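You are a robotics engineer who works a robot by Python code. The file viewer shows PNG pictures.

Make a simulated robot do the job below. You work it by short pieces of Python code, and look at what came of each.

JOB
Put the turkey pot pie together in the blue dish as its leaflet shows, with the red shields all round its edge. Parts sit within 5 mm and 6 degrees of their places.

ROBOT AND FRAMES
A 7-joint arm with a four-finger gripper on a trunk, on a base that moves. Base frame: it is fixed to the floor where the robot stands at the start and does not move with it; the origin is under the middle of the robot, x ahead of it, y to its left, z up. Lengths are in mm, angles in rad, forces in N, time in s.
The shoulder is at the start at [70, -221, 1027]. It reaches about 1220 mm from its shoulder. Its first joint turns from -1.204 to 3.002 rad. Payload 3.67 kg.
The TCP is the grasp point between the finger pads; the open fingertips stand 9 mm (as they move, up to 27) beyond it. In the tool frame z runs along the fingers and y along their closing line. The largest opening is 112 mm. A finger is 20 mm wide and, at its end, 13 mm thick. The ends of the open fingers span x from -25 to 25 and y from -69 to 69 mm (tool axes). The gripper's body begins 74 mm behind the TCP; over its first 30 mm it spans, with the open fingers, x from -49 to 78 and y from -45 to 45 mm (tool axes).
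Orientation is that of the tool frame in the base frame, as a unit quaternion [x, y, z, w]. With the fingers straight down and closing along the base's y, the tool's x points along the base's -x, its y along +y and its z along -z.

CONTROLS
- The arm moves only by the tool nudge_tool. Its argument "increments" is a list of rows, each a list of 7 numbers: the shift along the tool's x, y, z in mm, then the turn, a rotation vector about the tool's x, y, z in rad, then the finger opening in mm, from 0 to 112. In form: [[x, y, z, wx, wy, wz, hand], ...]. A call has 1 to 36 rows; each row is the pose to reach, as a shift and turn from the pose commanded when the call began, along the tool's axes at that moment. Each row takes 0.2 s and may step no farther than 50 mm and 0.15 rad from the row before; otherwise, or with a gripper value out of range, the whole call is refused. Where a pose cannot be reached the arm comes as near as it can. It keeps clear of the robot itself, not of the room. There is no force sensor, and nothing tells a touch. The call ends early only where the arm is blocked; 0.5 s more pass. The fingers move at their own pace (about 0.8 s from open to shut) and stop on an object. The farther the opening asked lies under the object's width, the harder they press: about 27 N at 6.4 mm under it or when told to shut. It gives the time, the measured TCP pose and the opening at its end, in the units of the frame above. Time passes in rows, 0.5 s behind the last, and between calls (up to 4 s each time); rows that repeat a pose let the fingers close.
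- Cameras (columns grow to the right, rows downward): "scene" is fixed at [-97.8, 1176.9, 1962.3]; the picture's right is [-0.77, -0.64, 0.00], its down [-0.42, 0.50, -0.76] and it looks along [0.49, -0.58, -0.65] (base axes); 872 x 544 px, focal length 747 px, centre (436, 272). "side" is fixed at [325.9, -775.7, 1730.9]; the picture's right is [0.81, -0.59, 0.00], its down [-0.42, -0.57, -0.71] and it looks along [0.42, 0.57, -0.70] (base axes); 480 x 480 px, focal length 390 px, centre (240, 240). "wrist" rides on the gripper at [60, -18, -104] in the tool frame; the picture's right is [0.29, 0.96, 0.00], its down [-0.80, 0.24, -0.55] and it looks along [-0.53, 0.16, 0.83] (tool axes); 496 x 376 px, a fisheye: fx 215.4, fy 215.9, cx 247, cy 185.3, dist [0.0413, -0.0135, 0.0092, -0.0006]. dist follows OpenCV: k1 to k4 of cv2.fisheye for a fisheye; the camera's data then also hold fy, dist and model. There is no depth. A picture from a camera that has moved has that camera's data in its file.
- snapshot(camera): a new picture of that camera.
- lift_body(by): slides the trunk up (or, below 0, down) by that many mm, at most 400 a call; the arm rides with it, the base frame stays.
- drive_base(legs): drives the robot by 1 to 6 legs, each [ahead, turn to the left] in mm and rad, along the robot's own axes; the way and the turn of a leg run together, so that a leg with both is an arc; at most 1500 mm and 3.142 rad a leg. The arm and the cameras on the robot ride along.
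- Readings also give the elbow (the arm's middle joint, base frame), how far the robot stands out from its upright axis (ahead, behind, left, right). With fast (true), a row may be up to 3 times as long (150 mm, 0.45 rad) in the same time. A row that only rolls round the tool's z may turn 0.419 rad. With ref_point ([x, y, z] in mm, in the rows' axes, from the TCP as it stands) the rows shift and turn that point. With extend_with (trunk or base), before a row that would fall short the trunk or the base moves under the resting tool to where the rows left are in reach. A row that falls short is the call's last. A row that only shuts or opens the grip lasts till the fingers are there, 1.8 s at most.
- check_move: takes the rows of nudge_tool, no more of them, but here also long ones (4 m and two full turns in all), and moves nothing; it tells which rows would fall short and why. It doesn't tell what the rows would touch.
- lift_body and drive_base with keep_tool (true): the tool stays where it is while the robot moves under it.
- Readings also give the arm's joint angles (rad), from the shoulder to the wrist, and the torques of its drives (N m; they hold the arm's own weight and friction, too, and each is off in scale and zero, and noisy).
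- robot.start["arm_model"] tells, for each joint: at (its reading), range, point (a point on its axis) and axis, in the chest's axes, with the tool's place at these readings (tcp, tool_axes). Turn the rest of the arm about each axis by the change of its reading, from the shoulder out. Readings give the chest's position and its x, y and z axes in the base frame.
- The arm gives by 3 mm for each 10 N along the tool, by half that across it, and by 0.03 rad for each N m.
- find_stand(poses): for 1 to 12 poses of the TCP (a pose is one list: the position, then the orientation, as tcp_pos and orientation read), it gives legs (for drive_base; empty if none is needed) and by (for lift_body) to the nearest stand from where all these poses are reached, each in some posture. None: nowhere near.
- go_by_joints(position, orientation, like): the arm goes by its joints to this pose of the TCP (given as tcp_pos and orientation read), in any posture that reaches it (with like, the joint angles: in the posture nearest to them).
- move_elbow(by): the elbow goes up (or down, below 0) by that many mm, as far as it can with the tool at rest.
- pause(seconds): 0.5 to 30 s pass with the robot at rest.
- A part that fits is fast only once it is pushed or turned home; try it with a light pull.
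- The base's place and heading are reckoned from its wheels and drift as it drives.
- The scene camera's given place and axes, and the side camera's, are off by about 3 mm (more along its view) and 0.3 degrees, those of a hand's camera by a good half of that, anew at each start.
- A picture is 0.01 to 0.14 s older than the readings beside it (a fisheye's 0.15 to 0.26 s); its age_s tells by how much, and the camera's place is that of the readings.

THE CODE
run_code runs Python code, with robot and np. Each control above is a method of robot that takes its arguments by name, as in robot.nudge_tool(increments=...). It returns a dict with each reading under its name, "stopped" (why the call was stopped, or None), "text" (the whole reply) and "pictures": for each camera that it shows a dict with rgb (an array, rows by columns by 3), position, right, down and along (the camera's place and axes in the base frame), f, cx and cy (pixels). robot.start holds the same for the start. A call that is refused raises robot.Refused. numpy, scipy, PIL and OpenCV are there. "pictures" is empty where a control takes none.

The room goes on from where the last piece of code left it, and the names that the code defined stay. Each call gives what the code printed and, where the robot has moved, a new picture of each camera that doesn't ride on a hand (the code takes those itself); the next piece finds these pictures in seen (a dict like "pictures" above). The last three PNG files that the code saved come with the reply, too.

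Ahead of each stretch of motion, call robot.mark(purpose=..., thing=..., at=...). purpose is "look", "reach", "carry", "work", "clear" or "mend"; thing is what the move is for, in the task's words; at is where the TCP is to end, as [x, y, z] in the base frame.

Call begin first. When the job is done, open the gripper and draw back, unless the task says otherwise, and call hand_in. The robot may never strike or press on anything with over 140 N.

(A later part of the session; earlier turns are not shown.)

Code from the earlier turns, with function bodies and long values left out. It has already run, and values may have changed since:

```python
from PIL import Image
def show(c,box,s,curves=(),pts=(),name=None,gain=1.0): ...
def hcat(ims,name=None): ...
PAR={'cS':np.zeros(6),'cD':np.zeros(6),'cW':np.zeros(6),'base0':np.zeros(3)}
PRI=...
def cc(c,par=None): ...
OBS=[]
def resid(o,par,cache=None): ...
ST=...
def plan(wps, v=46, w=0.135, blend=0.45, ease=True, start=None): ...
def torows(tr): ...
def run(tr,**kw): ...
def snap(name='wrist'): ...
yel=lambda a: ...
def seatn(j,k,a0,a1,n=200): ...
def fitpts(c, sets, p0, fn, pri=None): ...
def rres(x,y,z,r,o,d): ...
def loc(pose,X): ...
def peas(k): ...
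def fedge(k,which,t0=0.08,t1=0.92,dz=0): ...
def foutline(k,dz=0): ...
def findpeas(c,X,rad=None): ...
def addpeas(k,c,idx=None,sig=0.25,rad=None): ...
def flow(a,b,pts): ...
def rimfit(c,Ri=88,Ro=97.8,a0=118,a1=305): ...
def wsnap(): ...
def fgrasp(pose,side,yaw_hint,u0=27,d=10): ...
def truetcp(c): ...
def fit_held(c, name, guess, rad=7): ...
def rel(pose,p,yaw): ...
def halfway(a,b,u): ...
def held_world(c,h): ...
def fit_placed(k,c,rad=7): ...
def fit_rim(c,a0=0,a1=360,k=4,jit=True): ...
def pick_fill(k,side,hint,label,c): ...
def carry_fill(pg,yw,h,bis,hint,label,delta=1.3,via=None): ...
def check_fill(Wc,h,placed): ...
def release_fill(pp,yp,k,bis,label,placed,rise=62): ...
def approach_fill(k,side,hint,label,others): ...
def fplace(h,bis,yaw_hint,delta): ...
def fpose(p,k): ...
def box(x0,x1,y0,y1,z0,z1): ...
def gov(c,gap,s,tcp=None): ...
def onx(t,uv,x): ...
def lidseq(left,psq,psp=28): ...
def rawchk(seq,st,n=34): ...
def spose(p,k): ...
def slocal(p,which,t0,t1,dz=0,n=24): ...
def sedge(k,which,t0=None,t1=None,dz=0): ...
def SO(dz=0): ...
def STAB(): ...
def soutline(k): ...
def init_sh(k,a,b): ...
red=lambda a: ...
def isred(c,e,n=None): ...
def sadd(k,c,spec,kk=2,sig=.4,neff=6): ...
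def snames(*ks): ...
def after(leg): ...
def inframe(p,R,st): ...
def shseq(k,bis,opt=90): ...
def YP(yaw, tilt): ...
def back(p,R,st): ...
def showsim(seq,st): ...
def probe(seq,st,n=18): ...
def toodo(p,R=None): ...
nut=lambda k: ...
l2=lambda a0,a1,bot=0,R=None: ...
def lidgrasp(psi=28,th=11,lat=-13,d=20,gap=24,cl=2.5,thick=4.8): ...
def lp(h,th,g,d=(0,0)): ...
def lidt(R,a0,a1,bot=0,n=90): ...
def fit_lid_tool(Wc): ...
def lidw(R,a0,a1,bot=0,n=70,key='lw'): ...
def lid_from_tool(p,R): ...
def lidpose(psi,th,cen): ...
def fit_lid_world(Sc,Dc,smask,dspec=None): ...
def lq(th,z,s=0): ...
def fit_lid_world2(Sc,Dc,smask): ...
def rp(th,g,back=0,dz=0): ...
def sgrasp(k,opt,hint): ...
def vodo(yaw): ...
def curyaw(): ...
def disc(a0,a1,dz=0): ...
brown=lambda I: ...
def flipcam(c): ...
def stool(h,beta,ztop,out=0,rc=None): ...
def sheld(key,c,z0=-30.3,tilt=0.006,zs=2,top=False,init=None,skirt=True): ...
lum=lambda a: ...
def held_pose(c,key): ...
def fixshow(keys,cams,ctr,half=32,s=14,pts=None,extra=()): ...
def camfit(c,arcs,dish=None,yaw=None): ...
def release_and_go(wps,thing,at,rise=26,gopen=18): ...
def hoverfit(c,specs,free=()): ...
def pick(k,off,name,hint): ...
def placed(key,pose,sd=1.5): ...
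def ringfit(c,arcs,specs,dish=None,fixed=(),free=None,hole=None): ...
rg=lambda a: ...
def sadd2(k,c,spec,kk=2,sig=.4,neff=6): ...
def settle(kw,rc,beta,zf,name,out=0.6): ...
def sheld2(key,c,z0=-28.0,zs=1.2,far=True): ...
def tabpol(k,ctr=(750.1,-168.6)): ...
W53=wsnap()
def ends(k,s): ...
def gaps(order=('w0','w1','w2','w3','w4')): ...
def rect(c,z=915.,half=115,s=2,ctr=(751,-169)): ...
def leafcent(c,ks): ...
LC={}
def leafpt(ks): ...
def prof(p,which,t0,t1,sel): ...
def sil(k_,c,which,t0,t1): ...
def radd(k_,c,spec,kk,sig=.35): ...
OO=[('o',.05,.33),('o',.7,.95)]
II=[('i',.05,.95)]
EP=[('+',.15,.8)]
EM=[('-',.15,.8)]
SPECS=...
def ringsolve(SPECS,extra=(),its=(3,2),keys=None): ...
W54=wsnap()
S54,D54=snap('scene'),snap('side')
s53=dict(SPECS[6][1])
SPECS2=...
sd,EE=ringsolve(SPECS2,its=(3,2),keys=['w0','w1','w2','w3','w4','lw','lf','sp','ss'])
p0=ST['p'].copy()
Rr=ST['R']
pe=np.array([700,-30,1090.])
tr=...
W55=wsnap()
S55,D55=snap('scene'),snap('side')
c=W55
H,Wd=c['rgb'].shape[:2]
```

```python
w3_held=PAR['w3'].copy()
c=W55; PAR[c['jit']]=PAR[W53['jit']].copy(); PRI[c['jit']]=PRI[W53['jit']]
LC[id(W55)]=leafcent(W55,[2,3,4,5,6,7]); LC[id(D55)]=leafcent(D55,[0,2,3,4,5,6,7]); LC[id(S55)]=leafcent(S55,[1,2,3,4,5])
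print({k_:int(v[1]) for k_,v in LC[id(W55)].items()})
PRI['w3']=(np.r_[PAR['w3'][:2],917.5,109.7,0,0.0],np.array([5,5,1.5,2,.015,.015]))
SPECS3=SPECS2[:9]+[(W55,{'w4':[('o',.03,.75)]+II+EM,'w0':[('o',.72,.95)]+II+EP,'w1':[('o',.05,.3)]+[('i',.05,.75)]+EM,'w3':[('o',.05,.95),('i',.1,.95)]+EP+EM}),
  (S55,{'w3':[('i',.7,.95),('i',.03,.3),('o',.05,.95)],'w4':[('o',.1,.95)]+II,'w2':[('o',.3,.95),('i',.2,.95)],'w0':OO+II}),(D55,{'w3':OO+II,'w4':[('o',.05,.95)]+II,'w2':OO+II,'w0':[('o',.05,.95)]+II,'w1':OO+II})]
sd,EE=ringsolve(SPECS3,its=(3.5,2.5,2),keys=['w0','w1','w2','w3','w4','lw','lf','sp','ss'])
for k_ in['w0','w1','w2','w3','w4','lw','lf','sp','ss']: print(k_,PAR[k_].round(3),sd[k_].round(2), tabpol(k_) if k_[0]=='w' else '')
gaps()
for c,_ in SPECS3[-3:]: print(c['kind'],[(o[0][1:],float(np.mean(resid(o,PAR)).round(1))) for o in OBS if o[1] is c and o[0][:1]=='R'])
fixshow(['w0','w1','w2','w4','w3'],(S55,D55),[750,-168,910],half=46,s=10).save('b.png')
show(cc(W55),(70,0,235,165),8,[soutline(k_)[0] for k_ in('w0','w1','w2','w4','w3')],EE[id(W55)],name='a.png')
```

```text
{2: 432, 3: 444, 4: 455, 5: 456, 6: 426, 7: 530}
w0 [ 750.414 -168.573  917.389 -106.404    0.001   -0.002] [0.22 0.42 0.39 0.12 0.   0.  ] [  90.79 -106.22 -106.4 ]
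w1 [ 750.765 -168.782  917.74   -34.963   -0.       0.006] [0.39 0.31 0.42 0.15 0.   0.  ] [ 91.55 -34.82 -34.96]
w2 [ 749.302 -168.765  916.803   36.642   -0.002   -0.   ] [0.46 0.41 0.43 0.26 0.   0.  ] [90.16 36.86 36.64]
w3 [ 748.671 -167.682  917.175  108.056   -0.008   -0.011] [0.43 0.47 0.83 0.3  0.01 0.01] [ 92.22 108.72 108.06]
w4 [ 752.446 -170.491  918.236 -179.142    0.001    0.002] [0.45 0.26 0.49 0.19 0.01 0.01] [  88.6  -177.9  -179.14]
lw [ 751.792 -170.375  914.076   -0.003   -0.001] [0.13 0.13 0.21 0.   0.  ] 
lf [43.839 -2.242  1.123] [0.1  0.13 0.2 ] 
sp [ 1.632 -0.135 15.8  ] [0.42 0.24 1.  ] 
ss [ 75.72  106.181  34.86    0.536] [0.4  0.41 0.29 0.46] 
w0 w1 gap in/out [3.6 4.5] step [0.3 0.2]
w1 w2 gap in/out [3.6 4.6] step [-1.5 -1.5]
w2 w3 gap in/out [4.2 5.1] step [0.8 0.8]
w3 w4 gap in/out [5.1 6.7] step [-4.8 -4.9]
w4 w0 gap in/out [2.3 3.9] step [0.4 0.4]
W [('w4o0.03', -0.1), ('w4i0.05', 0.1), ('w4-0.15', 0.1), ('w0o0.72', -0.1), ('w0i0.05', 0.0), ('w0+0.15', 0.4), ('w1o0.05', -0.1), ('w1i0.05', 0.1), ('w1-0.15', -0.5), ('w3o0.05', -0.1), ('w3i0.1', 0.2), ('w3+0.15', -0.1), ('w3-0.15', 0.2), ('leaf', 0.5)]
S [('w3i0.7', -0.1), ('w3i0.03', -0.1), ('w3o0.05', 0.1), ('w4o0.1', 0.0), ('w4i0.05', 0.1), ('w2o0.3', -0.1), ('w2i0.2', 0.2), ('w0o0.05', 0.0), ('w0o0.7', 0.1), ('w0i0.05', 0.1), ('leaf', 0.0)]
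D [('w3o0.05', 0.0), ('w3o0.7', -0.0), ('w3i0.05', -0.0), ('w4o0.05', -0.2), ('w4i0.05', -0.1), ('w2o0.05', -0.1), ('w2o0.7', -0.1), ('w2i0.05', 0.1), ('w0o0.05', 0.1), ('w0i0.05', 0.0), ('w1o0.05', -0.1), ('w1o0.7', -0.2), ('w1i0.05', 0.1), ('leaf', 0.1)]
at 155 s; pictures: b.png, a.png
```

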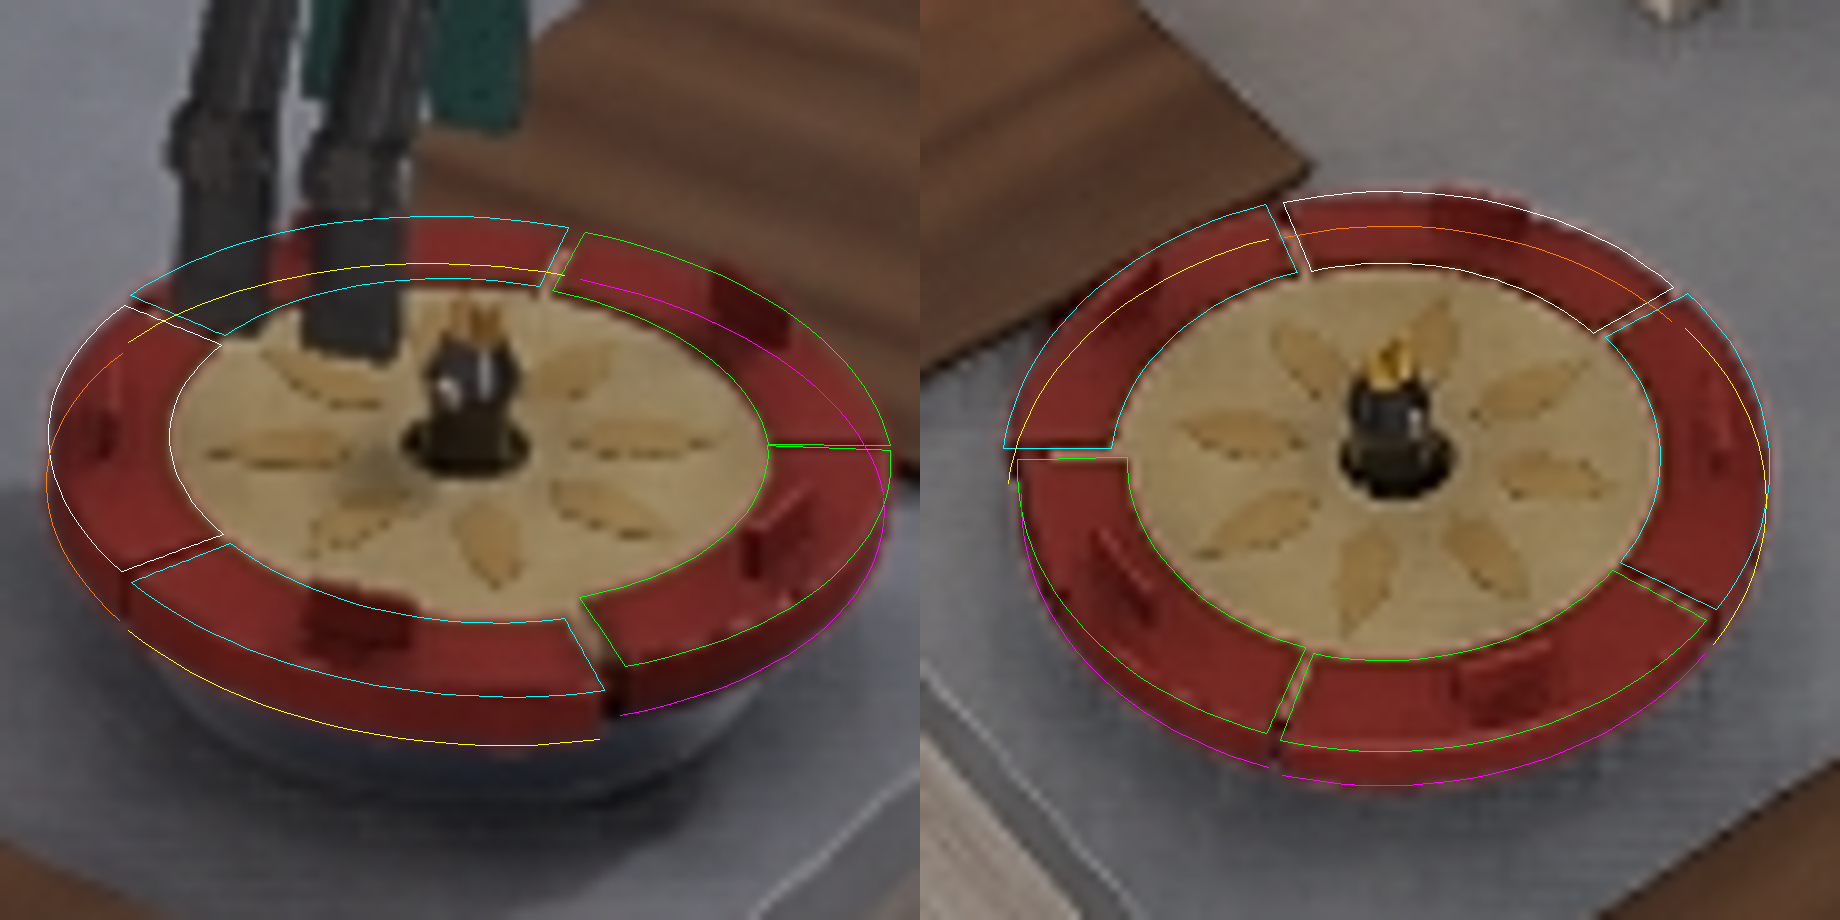

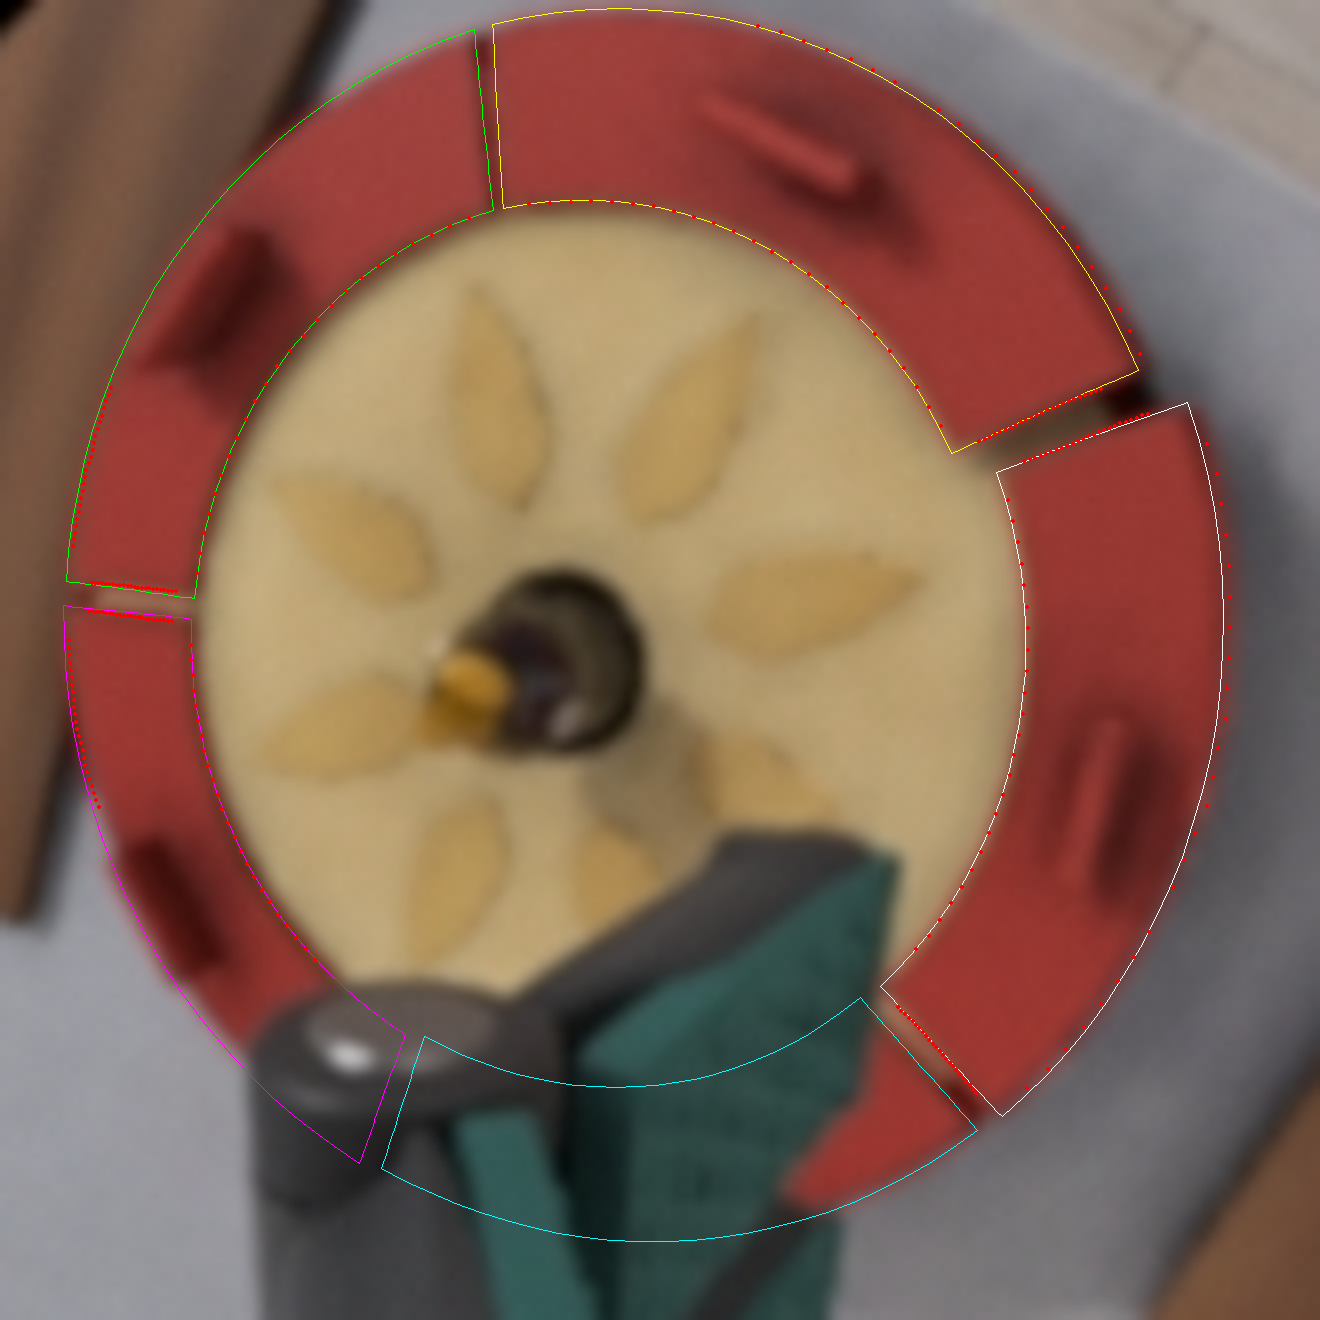

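```python
ks=['w0','w1','w2','w3','w4']
for nm,ctr in (('dish',PAR['dish'][:2]),('crust',np.array([751.2,-167.3])),('lid',PAR['lw'][:2])):
    T=np.array([loc(PAR[k_],[87,0,0])[0][:2]-ctr for k_ in ks]); az=np.degrees(np.arctan2(T[:,1],T[:,0])); ph=np.mean((az-72*np.arange(5)+106+180)%360-180)-106
    A=np.radians(ph+72*np.arange(5)); print(nm,'mm',np.linalg.norm(T-87*np.c_[np.cos(A),np.sin(A)],axis=1).round(1),'deg',((np.array([PAR[k_][3] for k_ in ks])-np.degrees(A)+180)%360-180).round(1),'lid off',np.linalg.norm(PAR['lw'][:2]-ctr).round(1))
st=robot.start['pictures']
a=Image.fromarray(st['scene']['rgb']).crop((0,60,640,544)); b=Image.fromarray(S55['rgb']).crop((0,60,640,544))
dd=np.abs(np.array(a).astype(int)-np.array(b)).max(-1); 
hcat([a,b,Image.fromarray(np.clip(dd*3,0,255).astype('u1')).convert('RGB')]).save('a.png')
a=Image.fromarray(st['side']['rgb']); b=Image.fromarray(D55['rgb']); dd=np.abs(np.array(a).astype(int)-np.array(b)).max(-1)
hcat([a,b,Image.fromarray(np.clip(dd*3,0,255).astype('u1')).convert('RGB')]).save('b.png')
```

```text
dish mm [0.7 0.7 1.1 1.6 2.6] deg [ 0.2 -0.3 -0.7 -1.3 -0.5] lid off 2.5
crust mm [1.4 2.  2.6 0.7 2.7] deg [ 0.2 -0.3 -0.7 -1.3 -0.5] lid off 3.1
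lid mm [2.  1.8 2.  3.5 0.9] deg [ 0.3 -0.3 -0.7 -1.3 -0.5] lid off 0.0
at 155 s; pictures: a.png, b.png
```

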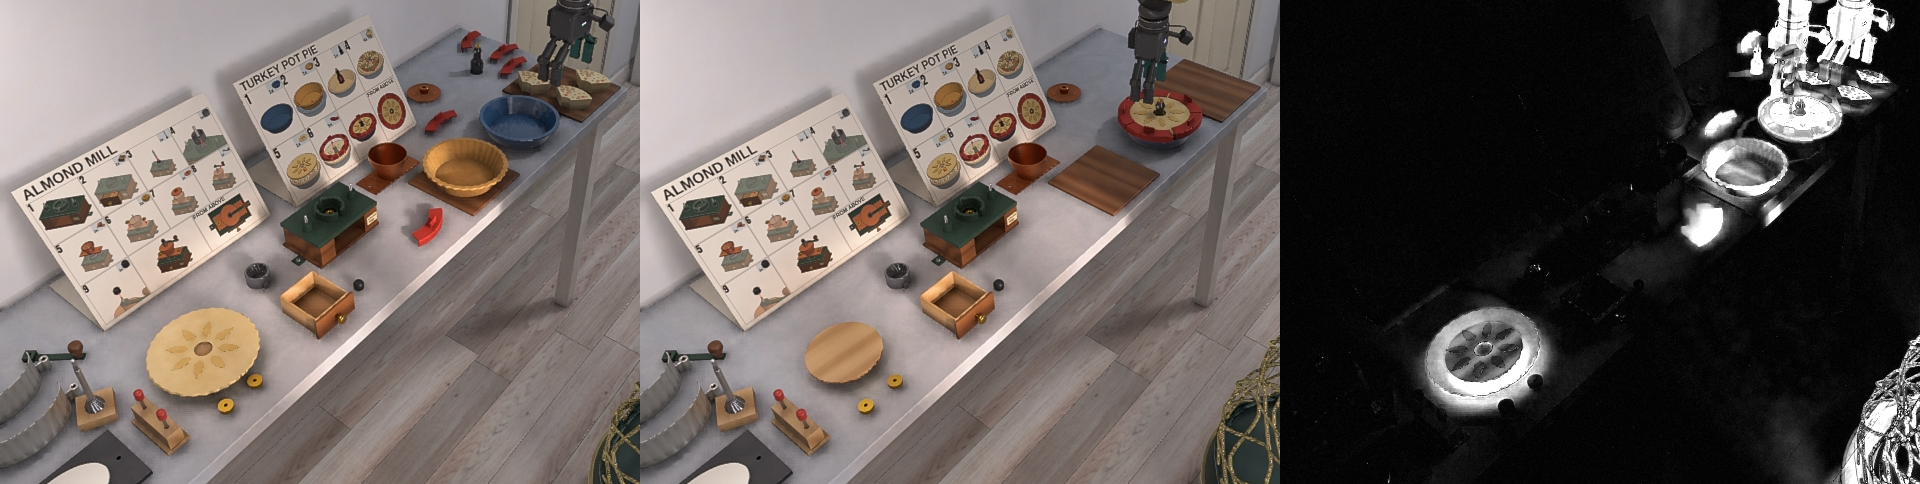

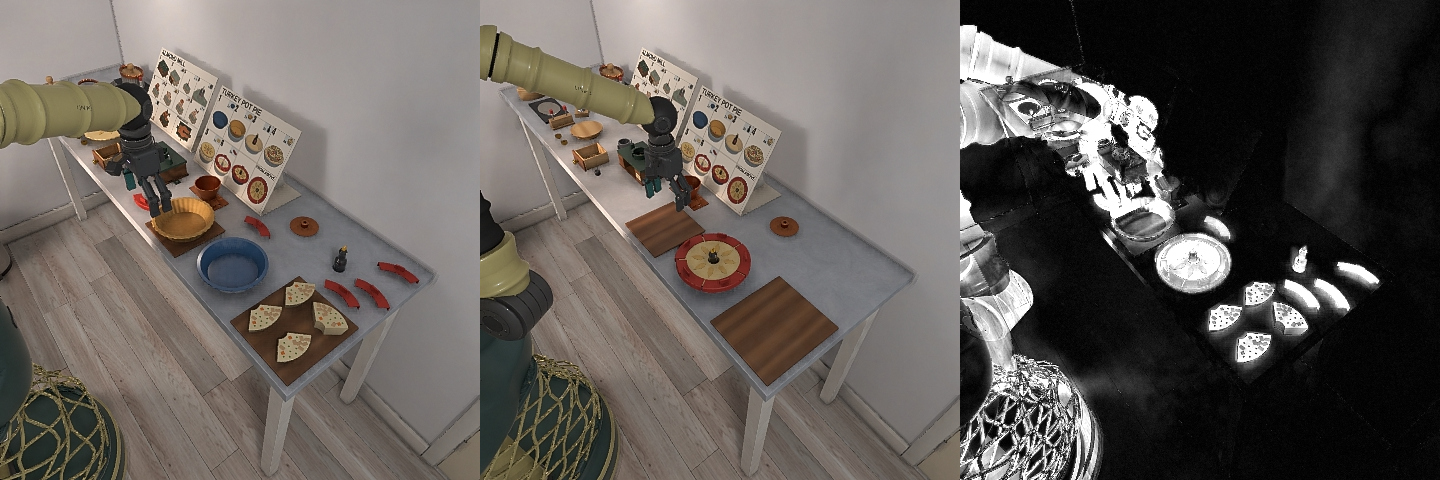

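Request:
hand_in()

```text
Handed in.
```

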